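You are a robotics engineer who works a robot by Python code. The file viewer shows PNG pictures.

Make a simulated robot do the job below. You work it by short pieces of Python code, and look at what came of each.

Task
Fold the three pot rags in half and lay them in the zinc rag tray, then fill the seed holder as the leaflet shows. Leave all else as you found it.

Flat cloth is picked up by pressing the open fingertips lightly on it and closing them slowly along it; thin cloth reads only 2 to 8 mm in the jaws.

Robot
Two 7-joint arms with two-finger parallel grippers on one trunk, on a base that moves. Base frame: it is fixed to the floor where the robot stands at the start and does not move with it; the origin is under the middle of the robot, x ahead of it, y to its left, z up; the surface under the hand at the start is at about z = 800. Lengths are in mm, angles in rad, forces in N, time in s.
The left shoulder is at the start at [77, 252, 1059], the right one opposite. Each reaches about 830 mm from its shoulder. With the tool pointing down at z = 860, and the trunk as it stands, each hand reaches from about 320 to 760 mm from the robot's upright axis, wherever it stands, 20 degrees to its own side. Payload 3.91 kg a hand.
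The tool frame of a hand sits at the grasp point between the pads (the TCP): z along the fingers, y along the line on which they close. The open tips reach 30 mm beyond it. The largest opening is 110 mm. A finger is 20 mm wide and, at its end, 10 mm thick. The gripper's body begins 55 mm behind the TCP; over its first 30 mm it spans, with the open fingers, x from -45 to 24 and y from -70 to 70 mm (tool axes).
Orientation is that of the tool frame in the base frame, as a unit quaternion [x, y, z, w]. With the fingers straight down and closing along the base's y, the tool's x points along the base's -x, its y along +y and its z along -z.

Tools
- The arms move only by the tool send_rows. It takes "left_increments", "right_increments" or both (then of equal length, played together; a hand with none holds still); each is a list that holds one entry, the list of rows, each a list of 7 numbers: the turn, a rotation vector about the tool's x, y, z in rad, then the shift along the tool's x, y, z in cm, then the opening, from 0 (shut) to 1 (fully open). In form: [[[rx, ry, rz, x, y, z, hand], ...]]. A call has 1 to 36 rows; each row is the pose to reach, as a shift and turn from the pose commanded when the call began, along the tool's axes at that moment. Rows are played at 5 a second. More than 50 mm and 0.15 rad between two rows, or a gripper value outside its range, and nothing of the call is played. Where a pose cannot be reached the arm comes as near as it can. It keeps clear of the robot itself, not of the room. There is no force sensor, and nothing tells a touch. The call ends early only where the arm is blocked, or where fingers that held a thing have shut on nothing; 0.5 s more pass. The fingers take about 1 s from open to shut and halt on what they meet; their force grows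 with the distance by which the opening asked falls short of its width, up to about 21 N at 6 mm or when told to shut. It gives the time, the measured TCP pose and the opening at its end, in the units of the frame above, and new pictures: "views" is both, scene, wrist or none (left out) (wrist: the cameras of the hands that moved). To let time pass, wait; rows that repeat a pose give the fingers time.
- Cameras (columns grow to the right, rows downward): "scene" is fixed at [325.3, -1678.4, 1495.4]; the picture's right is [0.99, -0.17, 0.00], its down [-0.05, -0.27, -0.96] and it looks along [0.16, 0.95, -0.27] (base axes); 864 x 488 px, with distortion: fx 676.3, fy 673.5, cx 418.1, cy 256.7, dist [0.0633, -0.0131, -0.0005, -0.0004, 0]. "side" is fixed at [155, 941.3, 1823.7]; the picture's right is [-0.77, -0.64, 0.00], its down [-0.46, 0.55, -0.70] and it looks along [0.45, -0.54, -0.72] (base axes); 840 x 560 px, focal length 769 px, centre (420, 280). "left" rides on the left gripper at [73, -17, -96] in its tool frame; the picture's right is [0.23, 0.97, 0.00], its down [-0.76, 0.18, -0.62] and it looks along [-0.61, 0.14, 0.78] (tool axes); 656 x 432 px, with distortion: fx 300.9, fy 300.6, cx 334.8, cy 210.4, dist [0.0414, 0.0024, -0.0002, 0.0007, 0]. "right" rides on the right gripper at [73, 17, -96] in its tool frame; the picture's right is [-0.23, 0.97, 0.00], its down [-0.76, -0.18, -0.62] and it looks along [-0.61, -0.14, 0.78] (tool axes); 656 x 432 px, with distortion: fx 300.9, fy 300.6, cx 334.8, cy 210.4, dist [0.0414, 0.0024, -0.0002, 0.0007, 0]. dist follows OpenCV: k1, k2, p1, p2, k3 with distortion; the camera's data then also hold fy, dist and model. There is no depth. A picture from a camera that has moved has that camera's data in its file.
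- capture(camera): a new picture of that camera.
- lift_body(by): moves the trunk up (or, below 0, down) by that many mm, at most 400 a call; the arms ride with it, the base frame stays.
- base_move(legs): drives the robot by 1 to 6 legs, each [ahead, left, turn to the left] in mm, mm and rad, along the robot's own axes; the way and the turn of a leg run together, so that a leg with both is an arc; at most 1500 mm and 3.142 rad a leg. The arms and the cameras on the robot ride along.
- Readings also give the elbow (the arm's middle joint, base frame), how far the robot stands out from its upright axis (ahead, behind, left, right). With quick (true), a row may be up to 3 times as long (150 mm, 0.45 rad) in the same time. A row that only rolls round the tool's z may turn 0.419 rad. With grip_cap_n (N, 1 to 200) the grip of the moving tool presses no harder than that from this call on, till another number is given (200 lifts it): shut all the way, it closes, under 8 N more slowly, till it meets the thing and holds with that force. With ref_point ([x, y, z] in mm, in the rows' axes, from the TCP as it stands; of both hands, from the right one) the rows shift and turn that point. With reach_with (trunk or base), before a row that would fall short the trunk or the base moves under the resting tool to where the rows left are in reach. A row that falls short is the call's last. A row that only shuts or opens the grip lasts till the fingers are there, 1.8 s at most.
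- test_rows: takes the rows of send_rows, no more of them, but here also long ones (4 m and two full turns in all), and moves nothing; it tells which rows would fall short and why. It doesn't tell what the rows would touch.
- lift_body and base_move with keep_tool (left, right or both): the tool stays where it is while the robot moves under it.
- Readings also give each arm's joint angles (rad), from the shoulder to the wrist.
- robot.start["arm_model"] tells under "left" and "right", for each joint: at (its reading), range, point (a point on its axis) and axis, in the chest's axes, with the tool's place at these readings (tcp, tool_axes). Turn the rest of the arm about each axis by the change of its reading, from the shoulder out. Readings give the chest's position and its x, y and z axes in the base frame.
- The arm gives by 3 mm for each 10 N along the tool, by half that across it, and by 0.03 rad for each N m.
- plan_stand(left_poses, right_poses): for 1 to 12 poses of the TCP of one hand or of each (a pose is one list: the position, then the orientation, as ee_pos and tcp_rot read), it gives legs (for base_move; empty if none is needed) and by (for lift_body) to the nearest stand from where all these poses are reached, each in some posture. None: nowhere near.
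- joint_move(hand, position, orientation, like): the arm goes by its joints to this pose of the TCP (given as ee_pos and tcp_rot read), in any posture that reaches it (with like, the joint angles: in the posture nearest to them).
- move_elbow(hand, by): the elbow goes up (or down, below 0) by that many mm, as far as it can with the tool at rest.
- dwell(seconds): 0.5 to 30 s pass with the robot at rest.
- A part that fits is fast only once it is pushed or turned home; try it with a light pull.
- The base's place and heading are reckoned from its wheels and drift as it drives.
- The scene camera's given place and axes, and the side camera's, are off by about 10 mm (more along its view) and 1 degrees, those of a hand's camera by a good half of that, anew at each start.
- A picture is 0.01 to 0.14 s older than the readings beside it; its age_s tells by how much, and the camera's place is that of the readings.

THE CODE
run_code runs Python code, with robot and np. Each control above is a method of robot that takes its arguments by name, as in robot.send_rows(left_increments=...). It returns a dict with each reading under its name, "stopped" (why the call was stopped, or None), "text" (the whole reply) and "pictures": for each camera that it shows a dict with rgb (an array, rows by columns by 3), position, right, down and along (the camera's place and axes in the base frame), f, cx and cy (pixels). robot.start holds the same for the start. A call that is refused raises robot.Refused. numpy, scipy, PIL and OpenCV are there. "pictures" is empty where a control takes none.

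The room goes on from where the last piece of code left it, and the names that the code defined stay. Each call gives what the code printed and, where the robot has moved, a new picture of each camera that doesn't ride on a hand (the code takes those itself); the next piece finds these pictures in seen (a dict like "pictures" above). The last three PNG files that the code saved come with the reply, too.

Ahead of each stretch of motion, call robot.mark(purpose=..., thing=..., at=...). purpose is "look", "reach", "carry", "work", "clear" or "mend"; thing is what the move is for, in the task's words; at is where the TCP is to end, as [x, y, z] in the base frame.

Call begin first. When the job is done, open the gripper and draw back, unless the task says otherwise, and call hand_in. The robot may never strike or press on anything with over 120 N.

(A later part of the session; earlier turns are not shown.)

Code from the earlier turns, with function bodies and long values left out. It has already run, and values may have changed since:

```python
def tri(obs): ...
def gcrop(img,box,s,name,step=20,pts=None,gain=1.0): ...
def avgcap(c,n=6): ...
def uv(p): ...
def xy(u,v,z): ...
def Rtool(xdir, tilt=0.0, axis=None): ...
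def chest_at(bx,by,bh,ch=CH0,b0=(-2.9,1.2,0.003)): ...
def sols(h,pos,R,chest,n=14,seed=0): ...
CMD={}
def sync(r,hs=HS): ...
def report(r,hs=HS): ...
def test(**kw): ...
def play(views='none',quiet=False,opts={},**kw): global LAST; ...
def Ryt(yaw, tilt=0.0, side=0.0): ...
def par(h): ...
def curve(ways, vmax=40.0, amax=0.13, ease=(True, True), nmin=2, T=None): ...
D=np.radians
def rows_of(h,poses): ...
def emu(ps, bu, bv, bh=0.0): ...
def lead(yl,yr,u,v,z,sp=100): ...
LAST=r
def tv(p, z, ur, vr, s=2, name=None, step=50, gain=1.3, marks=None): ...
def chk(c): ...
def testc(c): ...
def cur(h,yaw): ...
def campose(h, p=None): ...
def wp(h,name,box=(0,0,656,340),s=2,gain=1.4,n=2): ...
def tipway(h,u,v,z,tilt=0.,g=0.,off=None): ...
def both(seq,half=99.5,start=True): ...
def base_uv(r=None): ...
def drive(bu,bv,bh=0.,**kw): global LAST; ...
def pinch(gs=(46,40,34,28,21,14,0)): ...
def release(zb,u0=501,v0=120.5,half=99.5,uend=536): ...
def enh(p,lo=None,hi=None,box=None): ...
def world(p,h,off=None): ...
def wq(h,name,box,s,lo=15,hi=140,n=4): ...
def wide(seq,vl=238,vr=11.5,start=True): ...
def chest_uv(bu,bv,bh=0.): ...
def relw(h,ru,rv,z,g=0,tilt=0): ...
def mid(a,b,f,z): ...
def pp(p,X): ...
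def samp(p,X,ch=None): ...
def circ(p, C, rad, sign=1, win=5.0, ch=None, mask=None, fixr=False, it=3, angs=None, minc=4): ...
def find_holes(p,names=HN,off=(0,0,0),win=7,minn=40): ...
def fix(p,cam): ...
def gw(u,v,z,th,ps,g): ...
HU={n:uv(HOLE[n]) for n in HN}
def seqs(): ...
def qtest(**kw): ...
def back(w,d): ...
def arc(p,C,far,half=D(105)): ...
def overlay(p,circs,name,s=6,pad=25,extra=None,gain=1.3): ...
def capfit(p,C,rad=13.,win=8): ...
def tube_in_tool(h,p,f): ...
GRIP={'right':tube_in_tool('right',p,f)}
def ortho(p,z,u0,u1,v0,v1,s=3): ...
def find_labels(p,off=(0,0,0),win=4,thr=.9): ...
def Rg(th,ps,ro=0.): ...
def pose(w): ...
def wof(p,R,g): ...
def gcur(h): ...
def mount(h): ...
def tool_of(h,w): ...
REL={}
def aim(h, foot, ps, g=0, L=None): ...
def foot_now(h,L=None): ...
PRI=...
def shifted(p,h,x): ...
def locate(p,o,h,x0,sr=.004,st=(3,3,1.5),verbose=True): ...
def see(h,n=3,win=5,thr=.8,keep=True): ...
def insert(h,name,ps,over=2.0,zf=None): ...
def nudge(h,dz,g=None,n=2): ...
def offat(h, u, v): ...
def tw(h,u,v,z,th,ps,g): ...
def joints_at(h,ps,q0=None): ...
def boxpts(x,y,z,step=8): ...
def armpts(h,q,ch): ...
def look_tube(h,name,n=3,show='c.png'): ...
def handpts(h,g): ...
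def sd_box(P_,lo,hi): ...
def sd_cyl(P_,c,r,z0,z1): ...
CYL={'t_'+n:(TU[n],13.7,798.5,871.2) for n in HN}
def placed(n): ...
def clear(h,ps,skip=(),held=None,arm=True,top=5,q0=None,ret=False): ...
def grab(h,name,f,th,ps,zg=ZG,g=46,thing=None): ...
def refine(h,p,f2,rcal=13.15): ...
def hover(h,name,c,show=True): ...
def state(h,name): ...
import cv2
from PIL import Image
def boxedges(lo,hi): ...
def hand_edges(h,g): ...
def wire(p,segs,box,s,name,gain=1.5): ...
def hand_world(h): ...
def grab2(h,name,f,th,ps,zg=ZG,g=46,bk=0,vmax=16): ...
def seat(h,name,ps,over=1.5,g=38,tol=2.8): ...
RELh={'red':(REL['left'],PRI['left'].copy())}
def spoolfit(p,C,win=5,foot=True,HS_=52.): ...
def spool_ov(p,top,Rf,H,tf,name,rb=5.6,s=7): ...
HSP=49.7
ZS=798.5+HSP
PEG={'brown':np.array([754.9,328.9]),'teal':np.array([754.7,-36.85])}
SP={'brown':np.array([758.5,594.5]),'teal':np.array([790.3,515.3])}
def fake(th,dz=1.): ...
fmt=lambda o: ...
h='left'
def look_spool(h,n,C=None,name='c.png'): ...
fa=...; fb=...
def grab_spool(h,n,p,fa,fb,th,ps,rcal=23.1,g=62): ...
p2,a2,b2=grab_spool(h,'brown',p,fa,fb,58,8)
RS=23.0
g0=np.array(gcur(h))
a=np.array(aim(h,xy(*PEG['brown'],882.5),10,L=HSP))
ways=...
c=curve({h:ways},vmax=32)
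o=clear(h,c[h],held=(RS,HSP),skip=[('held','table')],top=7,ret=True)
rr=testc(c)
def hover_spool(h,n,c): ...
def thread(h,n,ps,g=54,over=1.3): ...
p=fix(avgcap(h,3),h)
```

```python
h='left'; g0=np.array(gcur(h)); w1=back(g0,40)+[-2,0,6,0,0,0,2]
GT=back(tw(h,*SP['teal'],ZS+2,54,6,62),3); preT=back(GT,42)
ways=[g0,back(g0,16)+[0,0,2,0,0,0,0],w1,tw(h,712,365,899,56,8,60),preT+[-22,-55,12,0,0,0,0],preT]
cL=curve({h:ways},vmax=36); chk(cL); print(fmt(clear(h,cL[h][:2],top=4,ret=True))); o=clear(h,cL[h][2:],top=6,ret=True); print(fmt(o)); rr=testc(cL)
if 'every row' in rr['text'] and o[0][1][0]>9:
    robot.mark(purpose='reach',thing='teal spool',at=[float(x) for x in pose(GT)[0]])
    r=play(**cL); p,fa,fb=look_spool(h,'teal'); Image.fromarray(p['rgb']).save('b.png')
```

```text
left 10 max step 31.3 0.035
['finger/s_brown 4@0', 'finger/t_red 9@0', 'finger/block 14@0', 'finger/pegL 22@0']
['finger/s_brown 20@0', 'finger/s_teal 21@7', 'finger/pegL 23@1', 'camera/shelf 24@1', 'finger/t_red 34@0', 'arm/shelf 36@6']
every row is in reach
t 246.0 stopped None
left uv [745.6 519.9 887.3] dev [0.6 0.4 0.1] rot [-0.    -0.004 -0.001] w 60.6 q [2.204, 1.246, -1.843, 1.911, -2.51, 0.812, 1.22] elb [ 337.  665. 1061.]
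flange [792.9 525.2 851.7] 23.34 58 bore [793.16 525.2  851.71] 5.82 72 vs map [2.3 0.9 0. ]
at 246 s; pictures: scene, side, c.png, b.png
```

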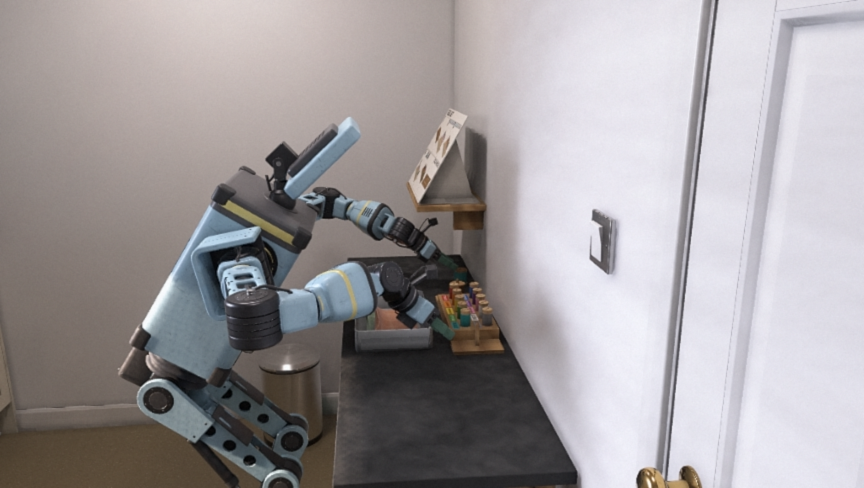

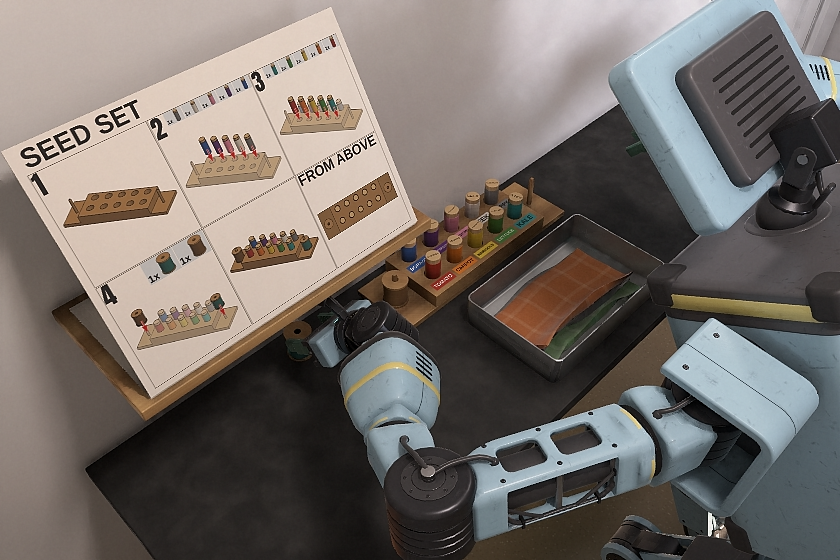

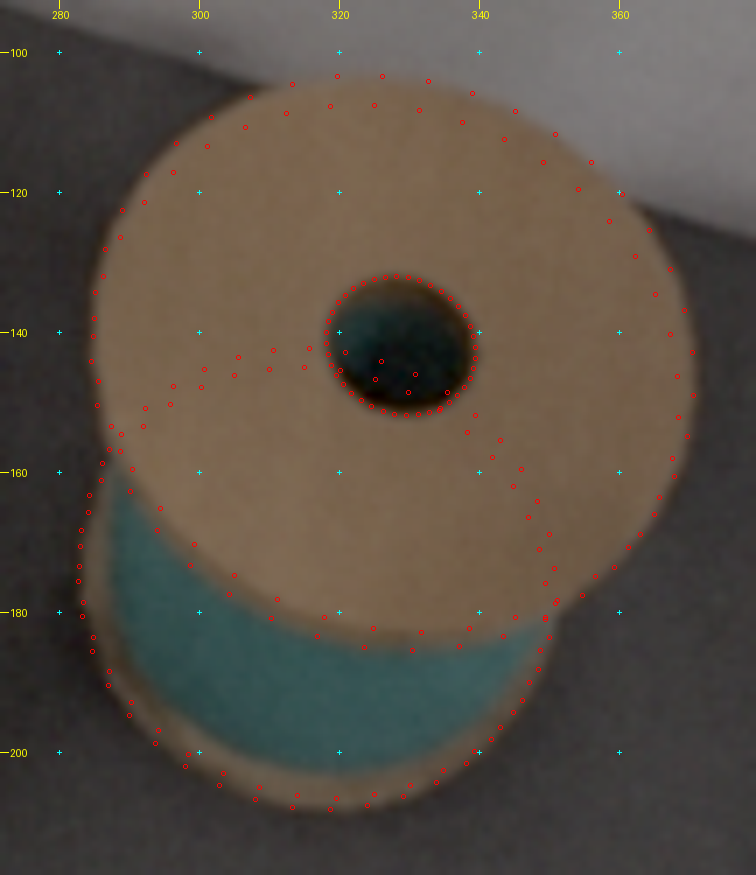

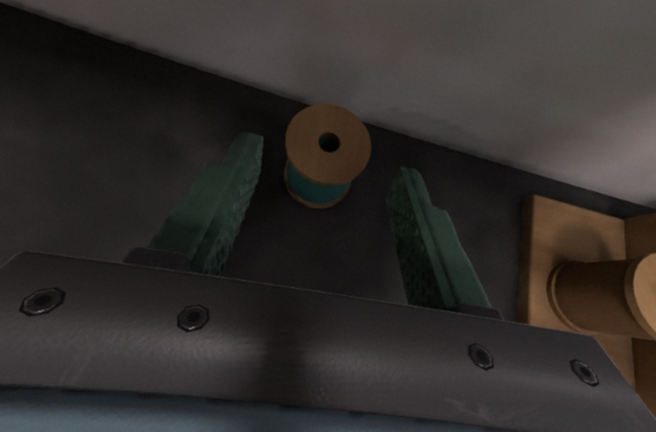

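```python
p2,a2,b2=grab_spool(h,'teal',p,fa,fb,54,6)
c0=np.array(p2['position']); GRIP[h]=tube_in_tool(h,p2,(c0+(b2[0]-c0)*23.0/a2[1],)); print(GRIP[h])
g0=np.array(gcur(h)); a=np.array(aim(h,xy(*PEG['teal'],883),-10,L=HSP))+[1.0,-1.2,0,0,0,0,0]; print(a.round(2))
ways=[g0,g0+[-8,-3,15,0,0,0,0],tw(h,722,470,882,54,5,0),tw(h,684,390,898,54,2,0),tw(h,672,315,915,54,0,0),tw(h,680,225,940,54,-3,0),tw(h,698,100,950,54,-7,0),tw(h,730,-5,948,54,-10,0),a+[-5,6,4,0,0,0,0],a]
c=curve({h:ways},vmax=38); chk(c); o=clear(h,c[h],held=(RS,HSP),skip=[('held','table')],top=7,ret=True); print(fmt(o)); rr=testc(c)
rr2=test(left=c[h][::2]+[c[h][-1],pose(a+[0,0,-36,0,0,0,0]),pose(a+[0,0,-74,0,0,0,0])])
print(fmt(clear(h,[pose(a+[0,0,-73,0,0,0,54])],skip=['pegR'],top=4,ret=True)))
if 'every row' in rr['text'] and 'every row' in rr2['text'] and o[0][1][0]>4.5 and o[1][1][0]>8.5 and abs(LAST[h+'_gripper_width']-45)<1: p,w=hover_spool(h,'teal',c); Image.fromarray(p['rgb']).save('b.png')
```

```text
top told [792.3 525.3 853.2]
left clearances: ['finger/wall 31 @1', 'finger/table 36 @1', 'body/s_teal 44 @1']
t 248.5 stopped None
left uv [780.7 524.  863.9] dev [ 0.4  0.  -0.1] rot [ 0.002 -0.004 -0.   ] w 43.2 q [2.178, 1.147, -1.881, 1.752, -2.529, 0.723, 1.246] elb [ 367.  651. 1058.]
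flange [793.  525.2 853.2] 22.58 43 bore [792.33 525.3  853.21] 5.8 72 vs map [0.  0.1 0. ]
tri [792.4 525.3 853.1] [array([-0., -0.]), array([0.1, 0. ])]
(array([-2.92730613,  0.03393871, 18.32312153]), array([ 0.81188432, -0.00038311, -0.58381822]))
[759.36 -28.51 946.2    0.95  -0.16  -0.01   0.  ]
left 20 max step 35.3 0.022
['held/t_teal 9@16', 'held/t_yellow 10@12', 'held/t_green 11@14', 'held/t_orange 15@11', 'held/tray 15@8', 'held/pegR 16@17', 'camera/shelf 16@6']
every row is in reach
every row is in reach
['finger/t_teal 10@0', 'finger/block 11@0', 'body/t_teal 22@0', 'block/tray 26@0']
at 249 s; pictures: scene, side, c.png
```

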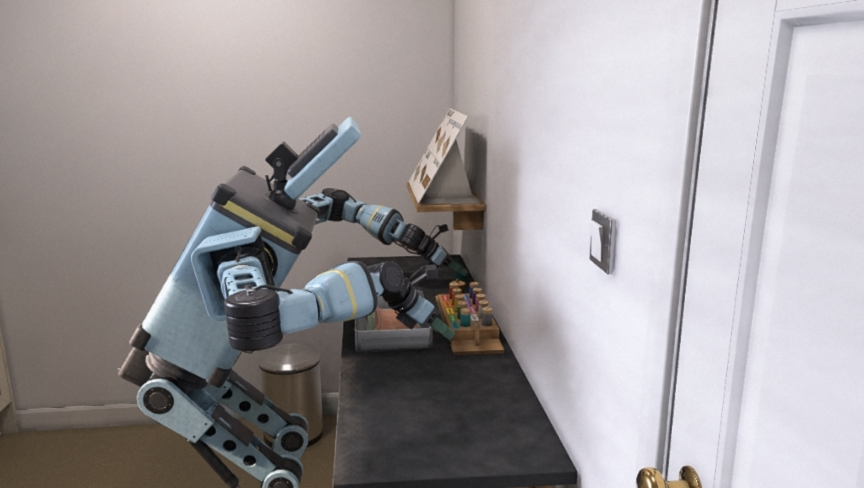

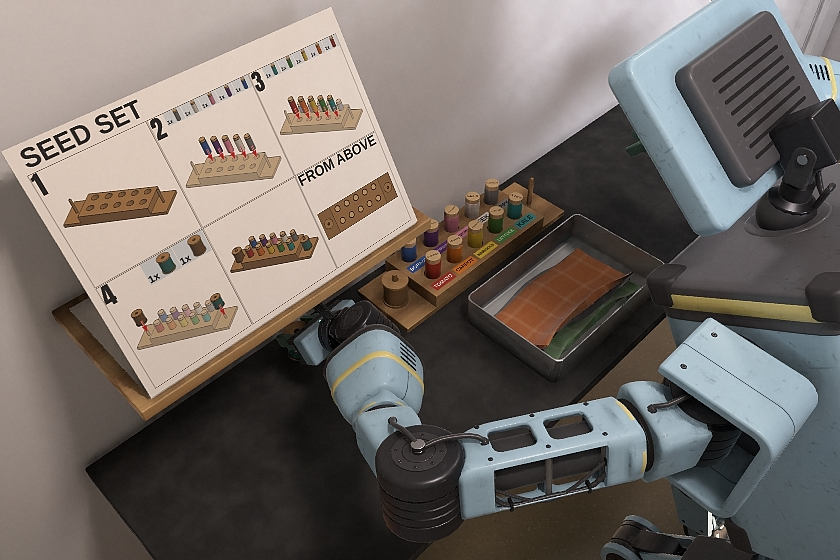

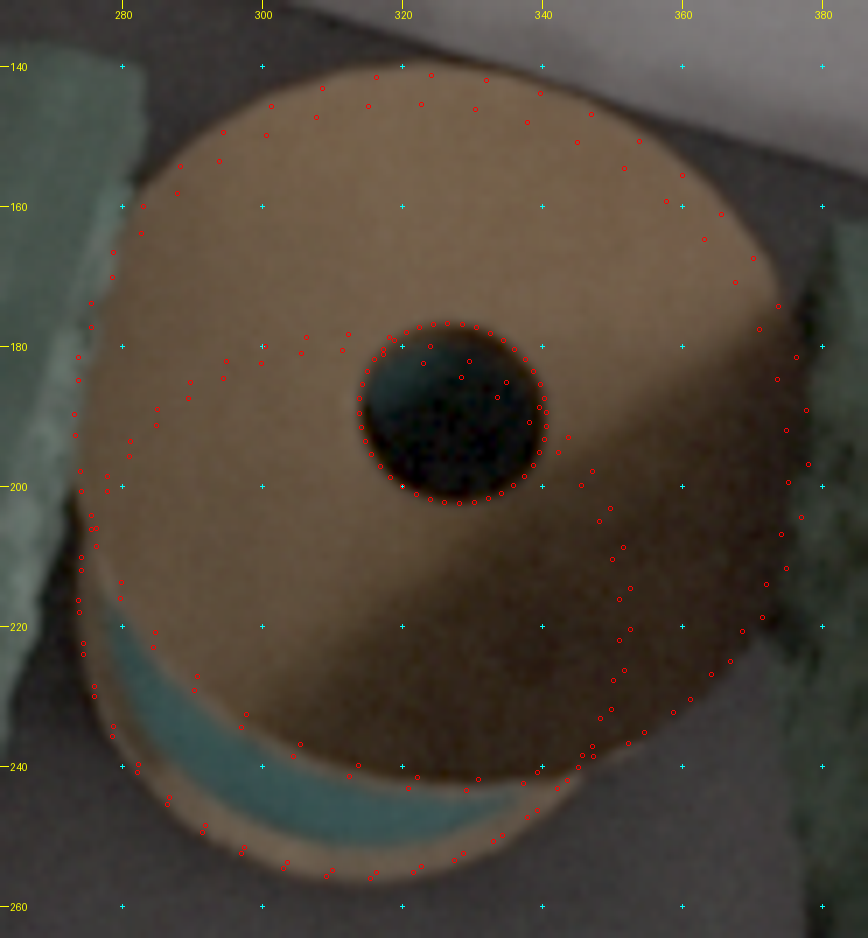

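```python
GRIP[h]=tube_in_tool(h,p2,(b2[0],)); print(GRIP[h])
g0=np.array(gcur(h)); a=np.array(aim(h,xy(*PEG['teal'],882),-10,L=HSP))+[1.0,-1.5,-2.5,0,0,0,0]; print(a.round(2))
ways=[g0,g0+[-8,-3,15,0,0,0,0],tw(h,722,470,882,54,5,0),tw(h,684,390,898,54,2,0),tw(h,672,315,916,54,0,0),tw(h,678,225,944,54,-3,0),tw(h,692,100,956,54,-7,0),tw(h,725,-8,953,54,-10,0),a+[-5,5,6,0,0,0,0],a]
c=curve({h:ways},vmax=38); chk(c); o=clear(h,c[h],held=(RS,HSP),skip=[('held','table')],top=7,ret=True); print(fmt(o)); rr=testc(c)
print('foot at end',uv(pose(a)[0]+pose(a)[1]@(GRIP[h][0]-HSP*GRIP[h][1]))-offat(h,*PEG['teal']))
if 'every row' in rr['text'] and o[0][1][0]>4.5 and o[1][1][0]>8.5: p,w=hover_spool(h,'teal',c); Image.fromarray(p['rgb']).save('b.png')
```

```text
(array([-1.60283772, -0.21819354, 16.34790792]), array([ 0.81188432, -0.00038311, -0.58381822]))
[760.15 -29.22 940.48   0.95  -0.16  -0.01   0.  ]
left 20 max step 35.7 0.022
['camera/shelf 15@6', 'held/t_teal 17@16', 'held/tray 17@8', 'held/pegR 18@19', 'held/t_green 19@14', 'held/t_yellow 20@12', 'held/t_orange 20@10']
every row is in reach
foot at end [756.37088623 -38.62020873 883.44915013]
t 253.0 stopped None
left uv [750.5 -27.6 946.7] dev [ 0.  -0.  -0.7] rot [ 0.003 -0.001 -0.005] w 43.2 q [2.217, -0.093, -1.677, 1.374, -2.424, 1.279, 1.487] elb [ 532.  299. 1083.]
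left told-true [6.2 6.9 3.5] rot [ 0.54  0.15 -0.59] rms px 0.07 [] 3 labels
bore moved [0.04 0.04 0.06] 5.78 72
foot-peg [1.3  0.11 6.75] tilt [-0.08 -0.09]
at 253 s; pictures: scene, side, a.png, b.png
```

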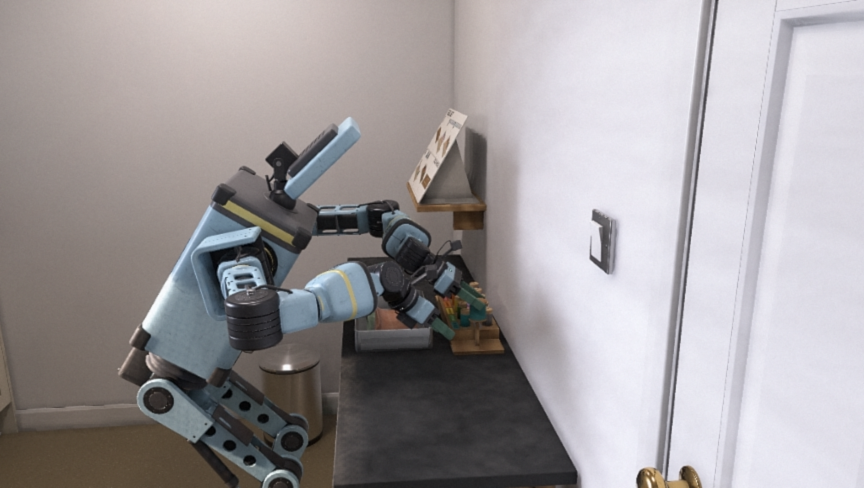

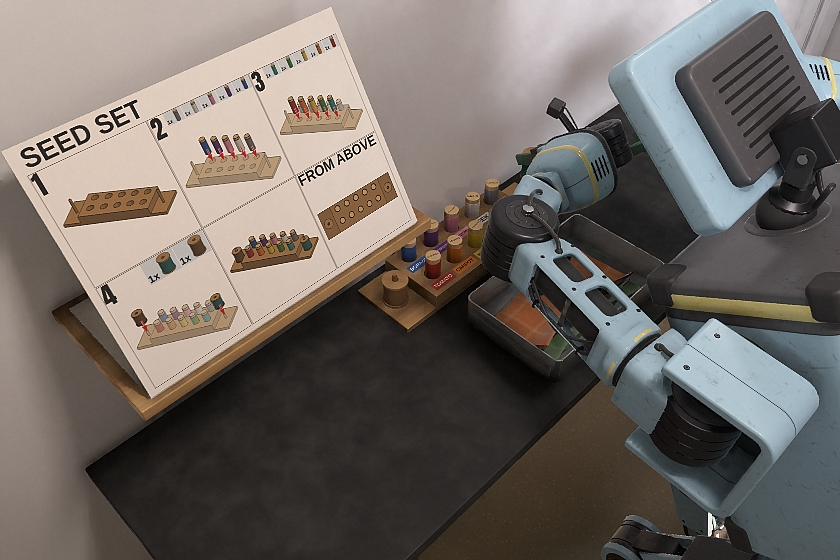

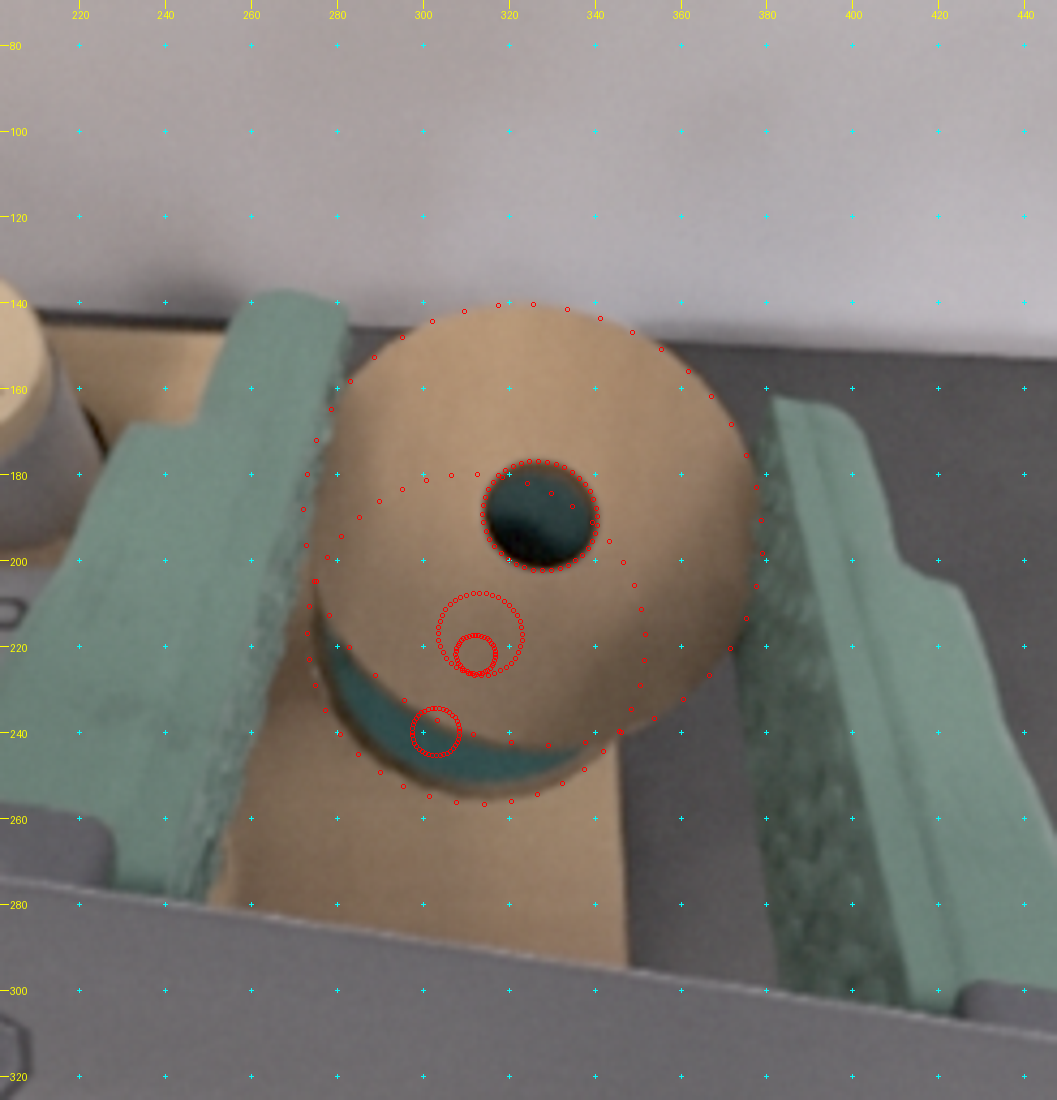

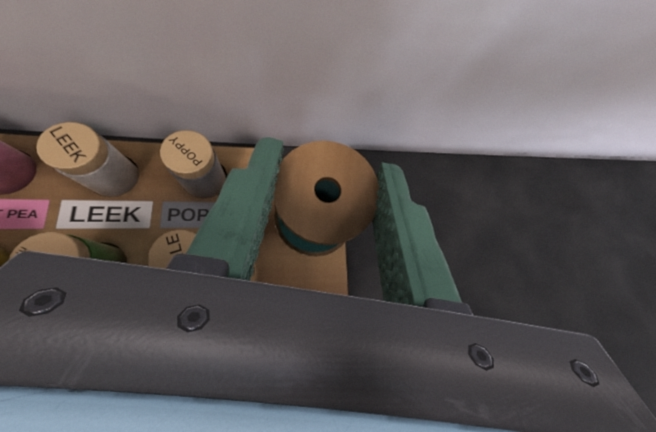

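```python
th=np.arctan2(GRIP[h][1][0],-GRIP[h][1][2])-D(.4); GRIP[h]=(GRIP[h][0],np.array([np.sin(th),0,-np.cos(th)]))
RELh['tspool']=(REL['left'],PRI['left'].copy())
ok=thread(h,'teal',-10,g=54); REL['left']=RELh['tspool'][0]
p=fix(avgcap(h,3),h); gcrop(p,(200,100,460,320),4,'b.png',gain=1.6)
```

```text
t 254.4 stopped None
left uv [750.3 -28.1 932.2] dev [ 0.9 -0.3 -0.4] rot [ 0.    -0.    -0.003] w 43.2 q [2.19, -0.098, -1.689, 1.367, -2.442, 1.274, 1.506] elb [ 532.  298. 1075.]
bore moved [0.05 0.03 0.06] 5.77 72
t 256.2 stopped None
left uv [750.4 -28.7 875.2] dev [ 1.1 -0.9  0.9] rot [ 0.002 -0.002 -0.002] w 43.2 q [2.112, -0.113, -1.768, 1.339, -2.525, 1.223, 1.578] elb [ 532.  293. 1045.]
left told-true [6.7 6.9 3.5] rot [ 0.54  0.16 -0.59] rms px 0.01 [] 1 labels
foot [ 0.81 -0.94] 811.13 [-0.15  0.15] dz 0.9
t 256.8 stopped None
left uv [749.5 -27.1 873.6] dev [ 0.1  0.7 -0.7] rot [ 0.001 -0.004 -0.002] w 54.0 q [2.11, -0.112, -1.772, 1.346, -2.529, 1.225, 1.583] elb [ 532.  294. 1044.]
at 257 s; pictures: scene, side, a.png, b.png
```

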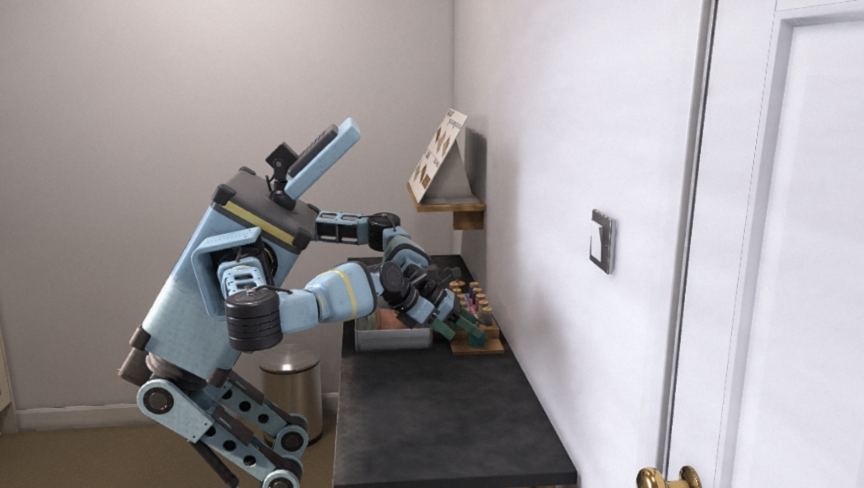

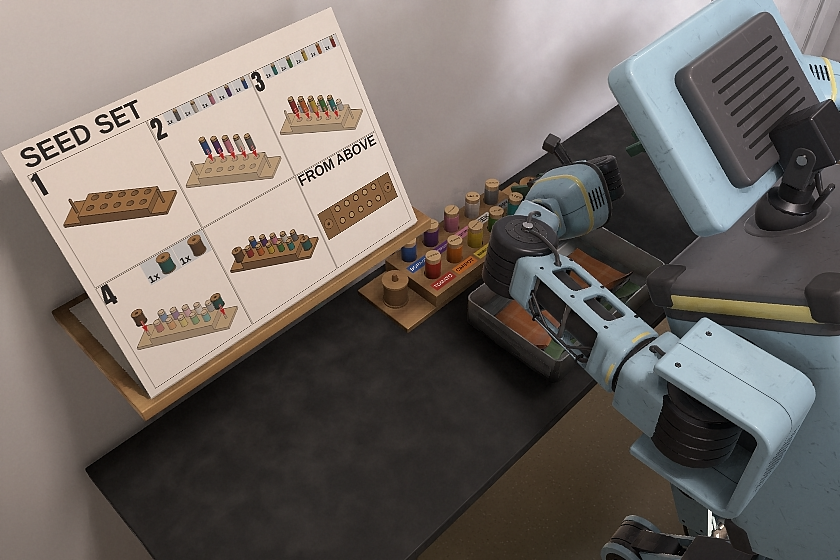

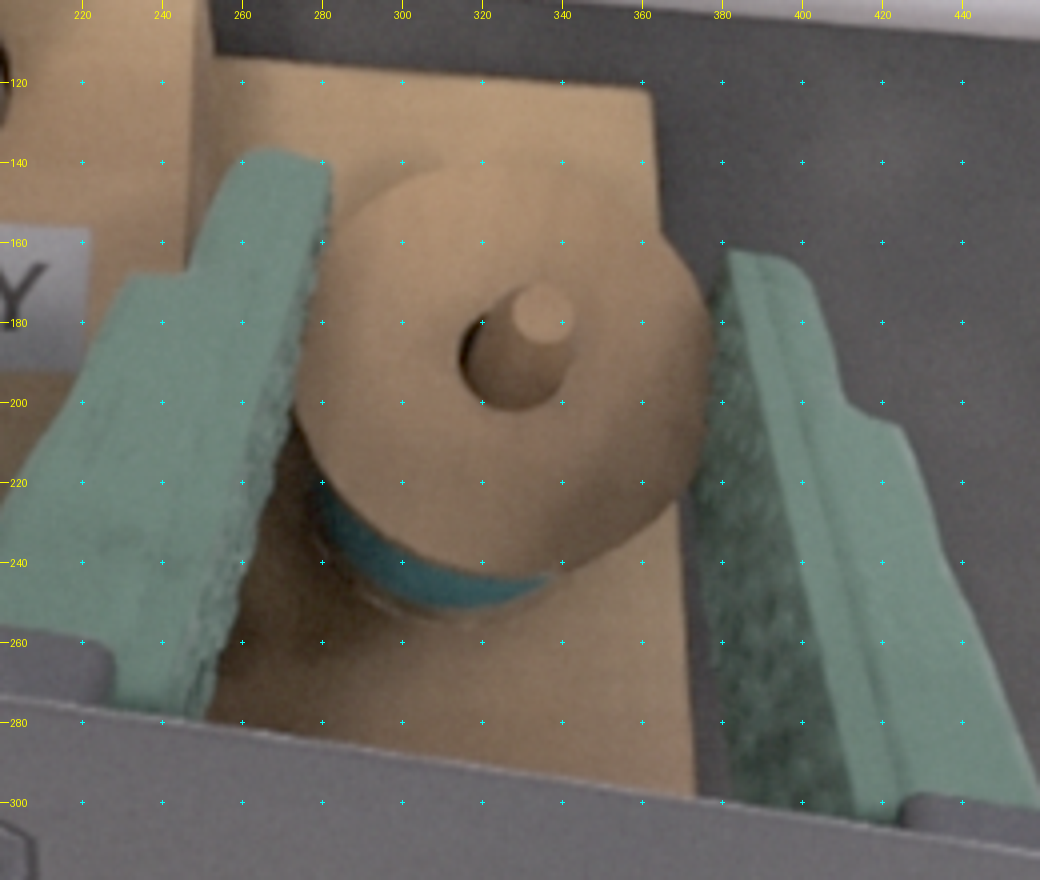

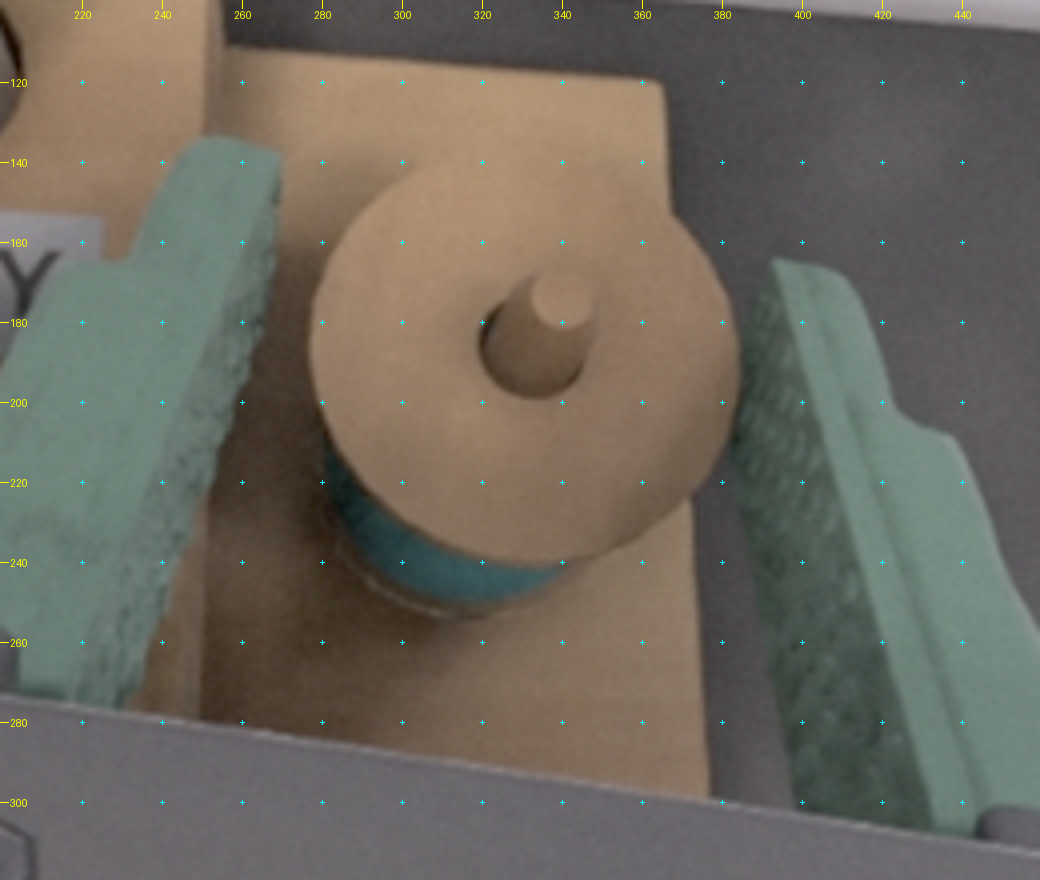

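```python
h='left'; g0=np.array(gcur(h)); w1=back(g0,40)+[0,-2,10,0,0,0,2]
PK=tw(h,655,150,1020,42,-10,70)
ways=[g0,back(g0,16)+[0,-1,3,0,0,0,0],w1,tw(h,692,0,950,50,-10,62),PK]
cL=curve({h:ways},vmax=38); chk(cL); print(fmt(clear(h,cL[h][:2],top=4,ret=True))); o=clear(h,cL[h][2:],top=6,ret=True); print(fmt(o)); rr=testc(cL)
if 'every row' in rr['text'] and o[0][1][0]>9:
    robot.mark(purpose='clear',thing='teal spool',at=[float(x) for x in pose(PK)[0]])
    r=play(**cL); pF=fix(avgcap(h,6),h); gcrop(pF,(0,0,656,432),2,'a.png',step=100,gain=1.3)
    sd_=fix(avgcap('side',8),'side'); gcrop(sd_,(350,160,680,390),4,'b.png',step=100,gain=1.3)
    sc_=fix(avgcap('scene',8),'scene'); gcrop(sc_,(340,260,520,365),7,'c.png',step=100,gain=1.3)
```

```text
left 11 max step 32.6 0.044
['finger/s_teal 3@0', 'finger/t_teal 10@0', 'finger/block 15@0', 'finger/pegR 22@0']
['finger/t_teal 20@0', 'arm/shelf 45@3', 'finger/s_teal 46@0', 'finger/pegR 49@0', 'finger/block 60@0', 'finger/t_grey 60@0']
every row is in reach
t 259.4 stopped None
left uv [ 651.9  157.9 1032.1] dev [ 0.6  0.5 -0.3] rot [-0.003 -0.003 -0.003] w 68.1 q [2.375, 0.476, -1.464, 2.047, -2.007, 1.532, 1.396] elb [ 504.  487. 1136.]
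at 259 s; pictures: scene, side, a.png, b.png, c.png
```

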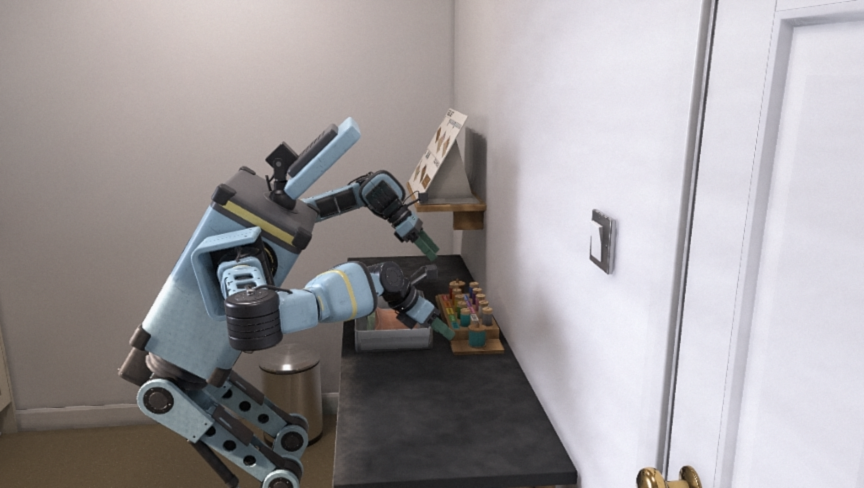

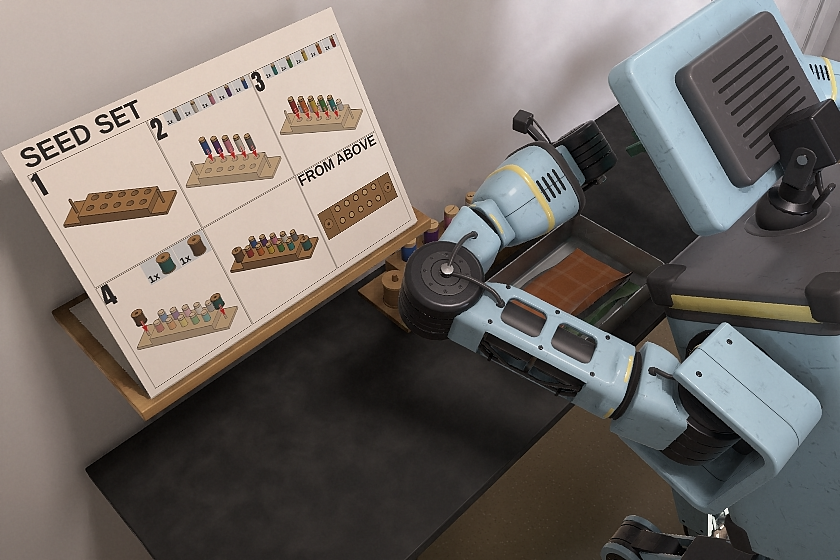

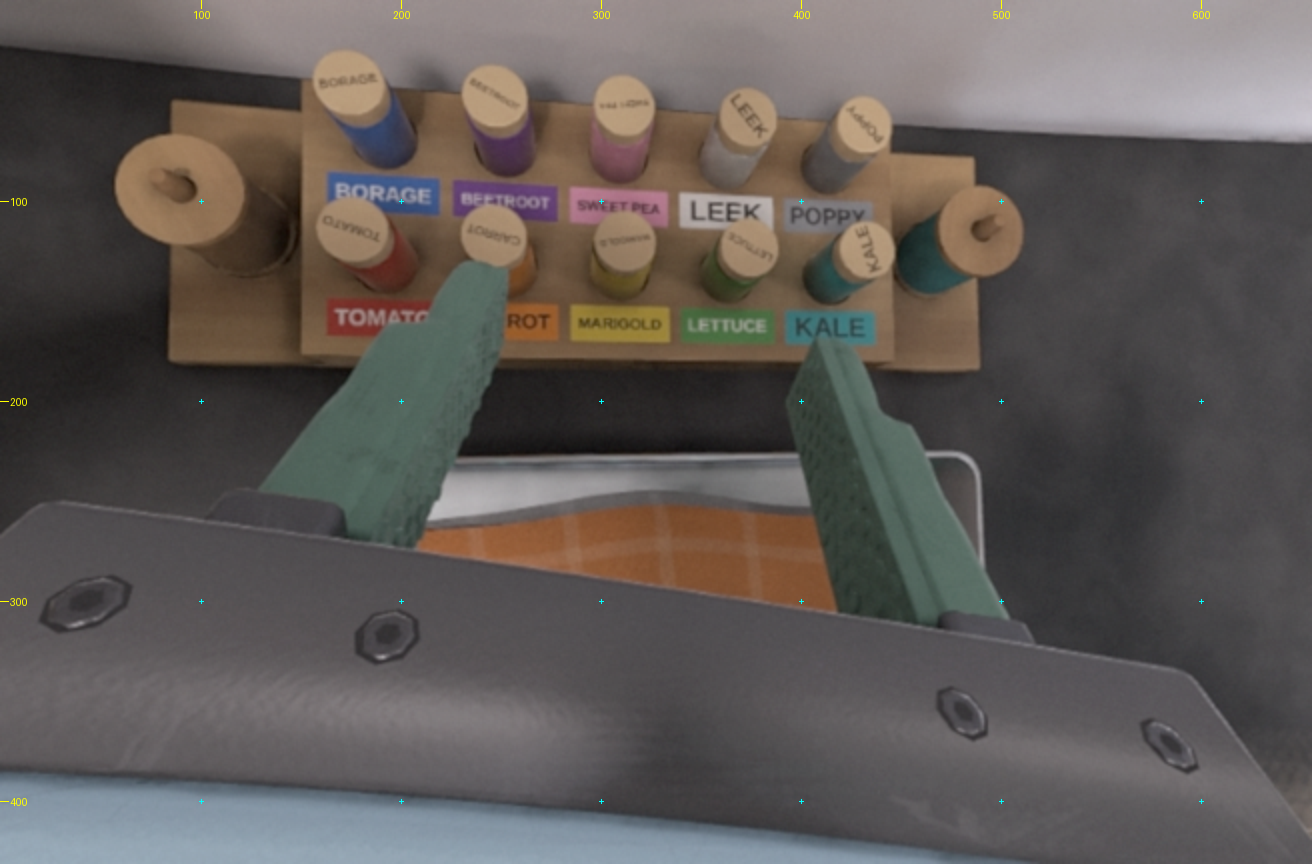

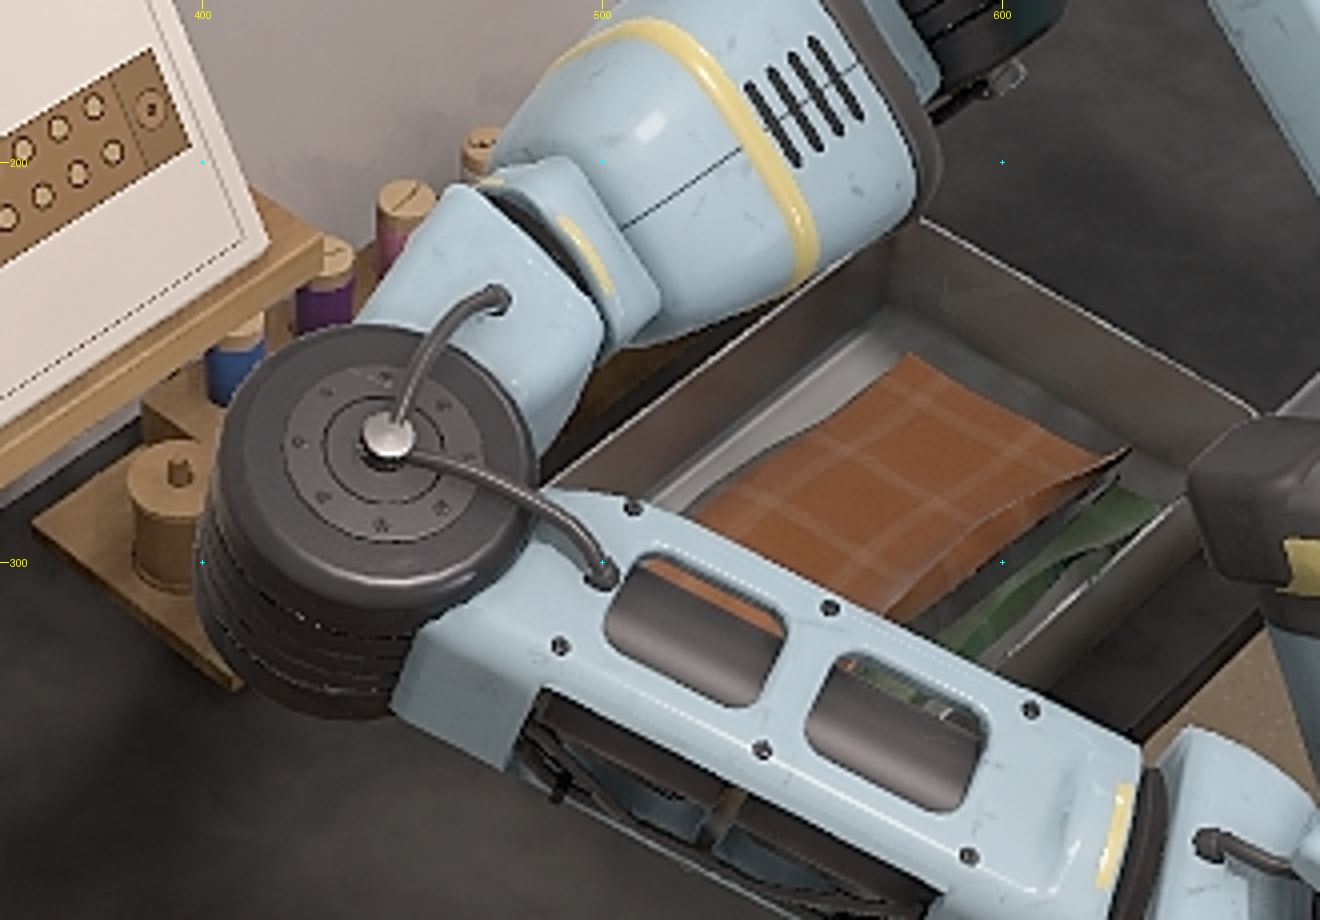

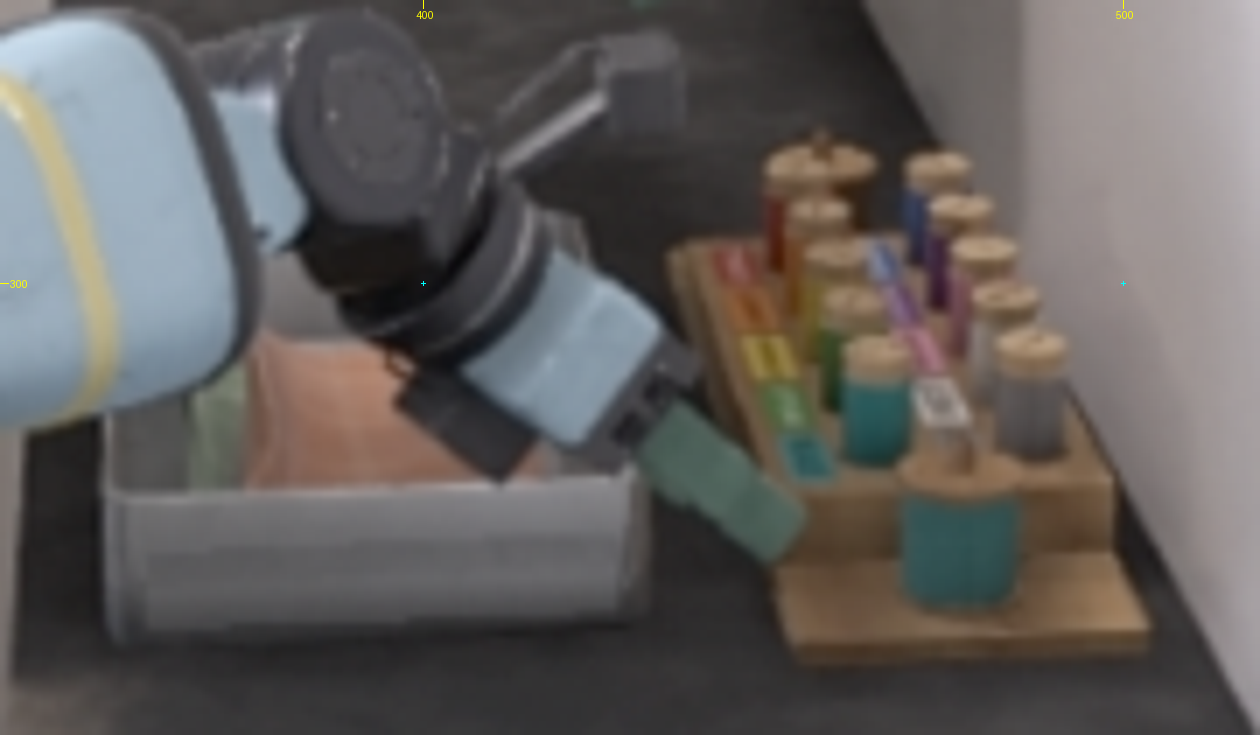

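```python
A=np.array(Image.open('pics/000_scene.png').convert('RGB')); B=sc_['rgb']
A2=np.array(Image.open('pics/000_side.png').convert('RGB')); B2=sd_['rgb']
Image.fromarray(np.vstack([np.hstack([A,B]),np.hstack([cv2.resize(A2,(864,576)),cv2.resize(B2,(864,576))])])).save('a.png')
def sh(a,b,box):
    x0,y0,x1,y1=box; f=lambda im:im[y0:y1,x0:x1].astype(np.float32).mean(2); return np.round(cv2.phaseCorrelate(f(a),f(b))[0],2)
print('leaflet',sh(A2,B2,(60,90,330,260)),'switch',sh(A,B,(575,195,630,290)),'door handle',sh(A,B,(625,450,710,488)))
# cap heights: radius of each cap, fitted at the seated height
p,w=see('left',n=5,keep=False)
for n in HU:
    f=circ(w,xy(*HU[n][:2],883.5),13.15,sign=-1,win=3,it=3,angs=arc(w,xy(*HU[n][:2],883.5),True,D(110)),ch=(.5,.4,.1))
    print(n,None if f is None else ((uv(f[0])-HU[n])[:2].round(1),round(f[1],1)))
print(LAST['left_gripper_width'],LAST['right_gripper_width'])
```

```text
leaflet [-0.01  0.  ] switch [-0.01  0.04] door handle [0.04 0.04]
left told-true [2.4 6.  3.6] rot [ 0.55  0.07 -0.58] rms px 0.11 [] 26 labels
blue (array([-0.6,  0. ]), np.float64(13.1))
purple (array([-0.6, -1.1]), np.float64(13.3))
pink (array([ 0.1, -0. ]), np.float64(13.1))
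white (array([-1.1, -0.2]), np.float64(13.1))
grey (array([-1.3,  0.3]), np.float64(13.2))
red (array([-0.3, -1.3]), np.float64(13.3))
orange (array([ 0.1, -0.3]), np.float64(13.2))
yellow (array([0. , 0.2]), np.float64(13.3))
green (array([-0.4,  0. ]), np.float64(13.2))
teal (array([ 0.5, -0.1]), np.float64(13.2))
68.1 46.2
at 259 s; pictures: a.png
```

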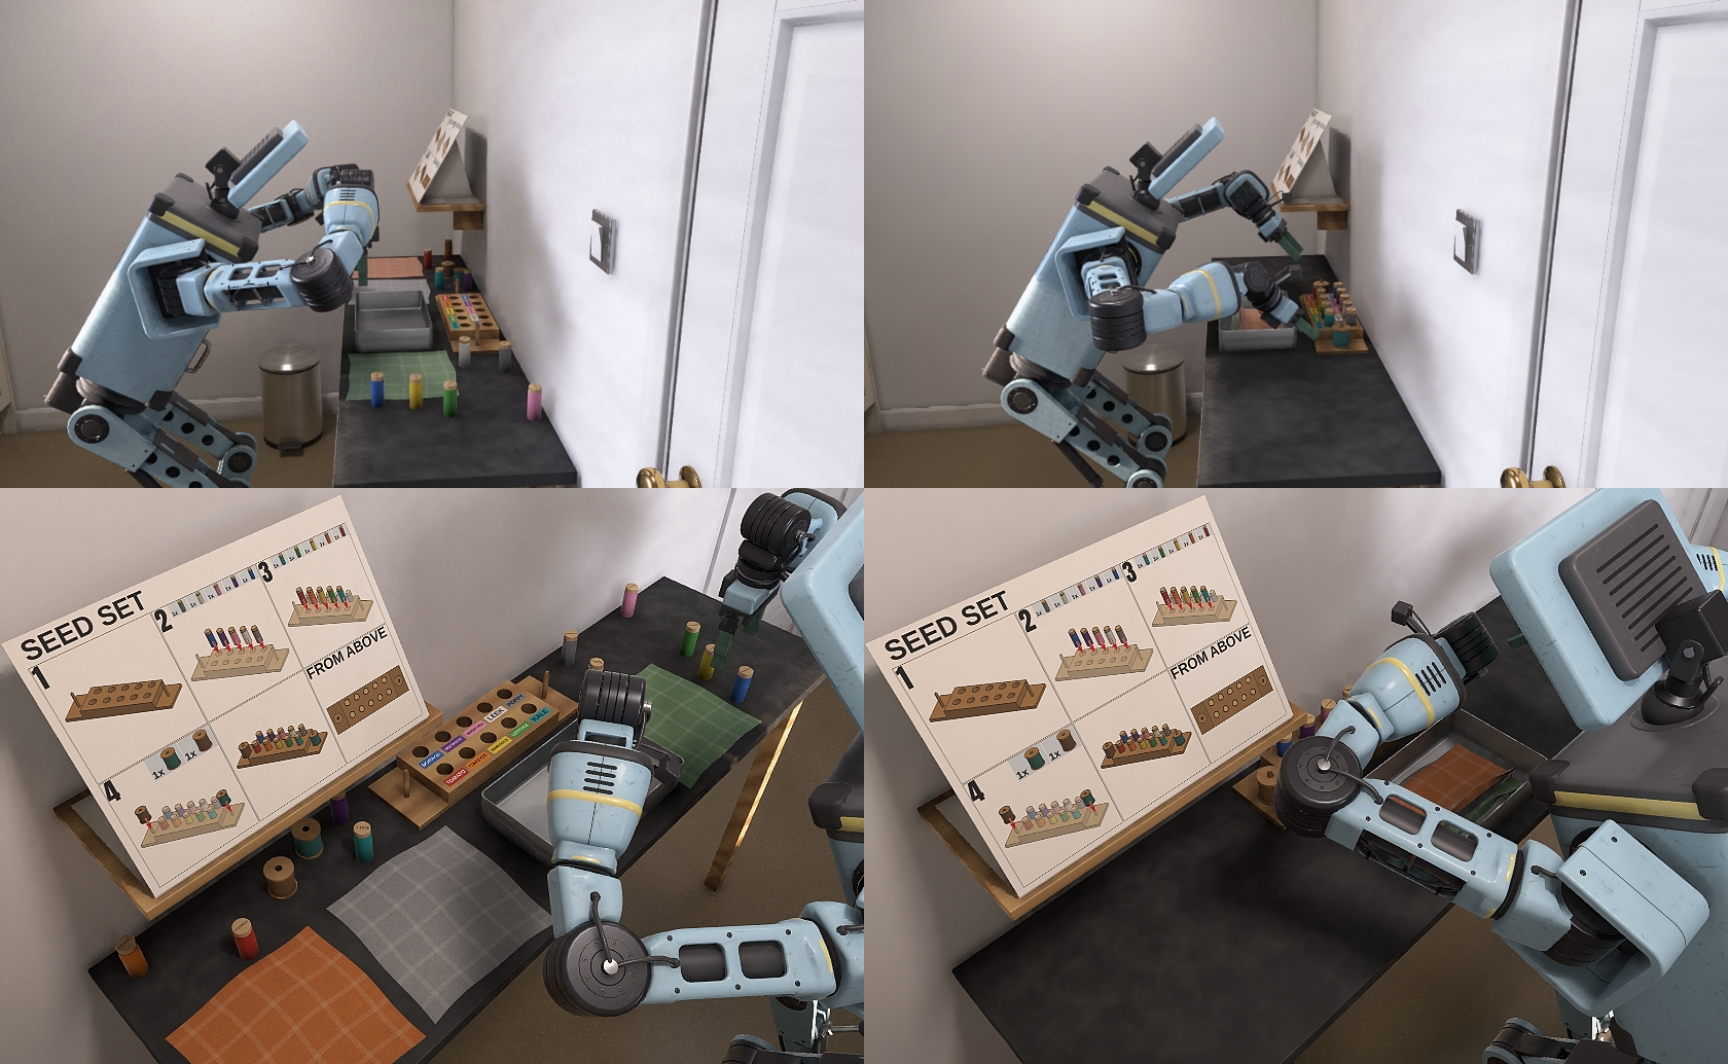

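Request:
hand_in()

```text
Handed in.
```

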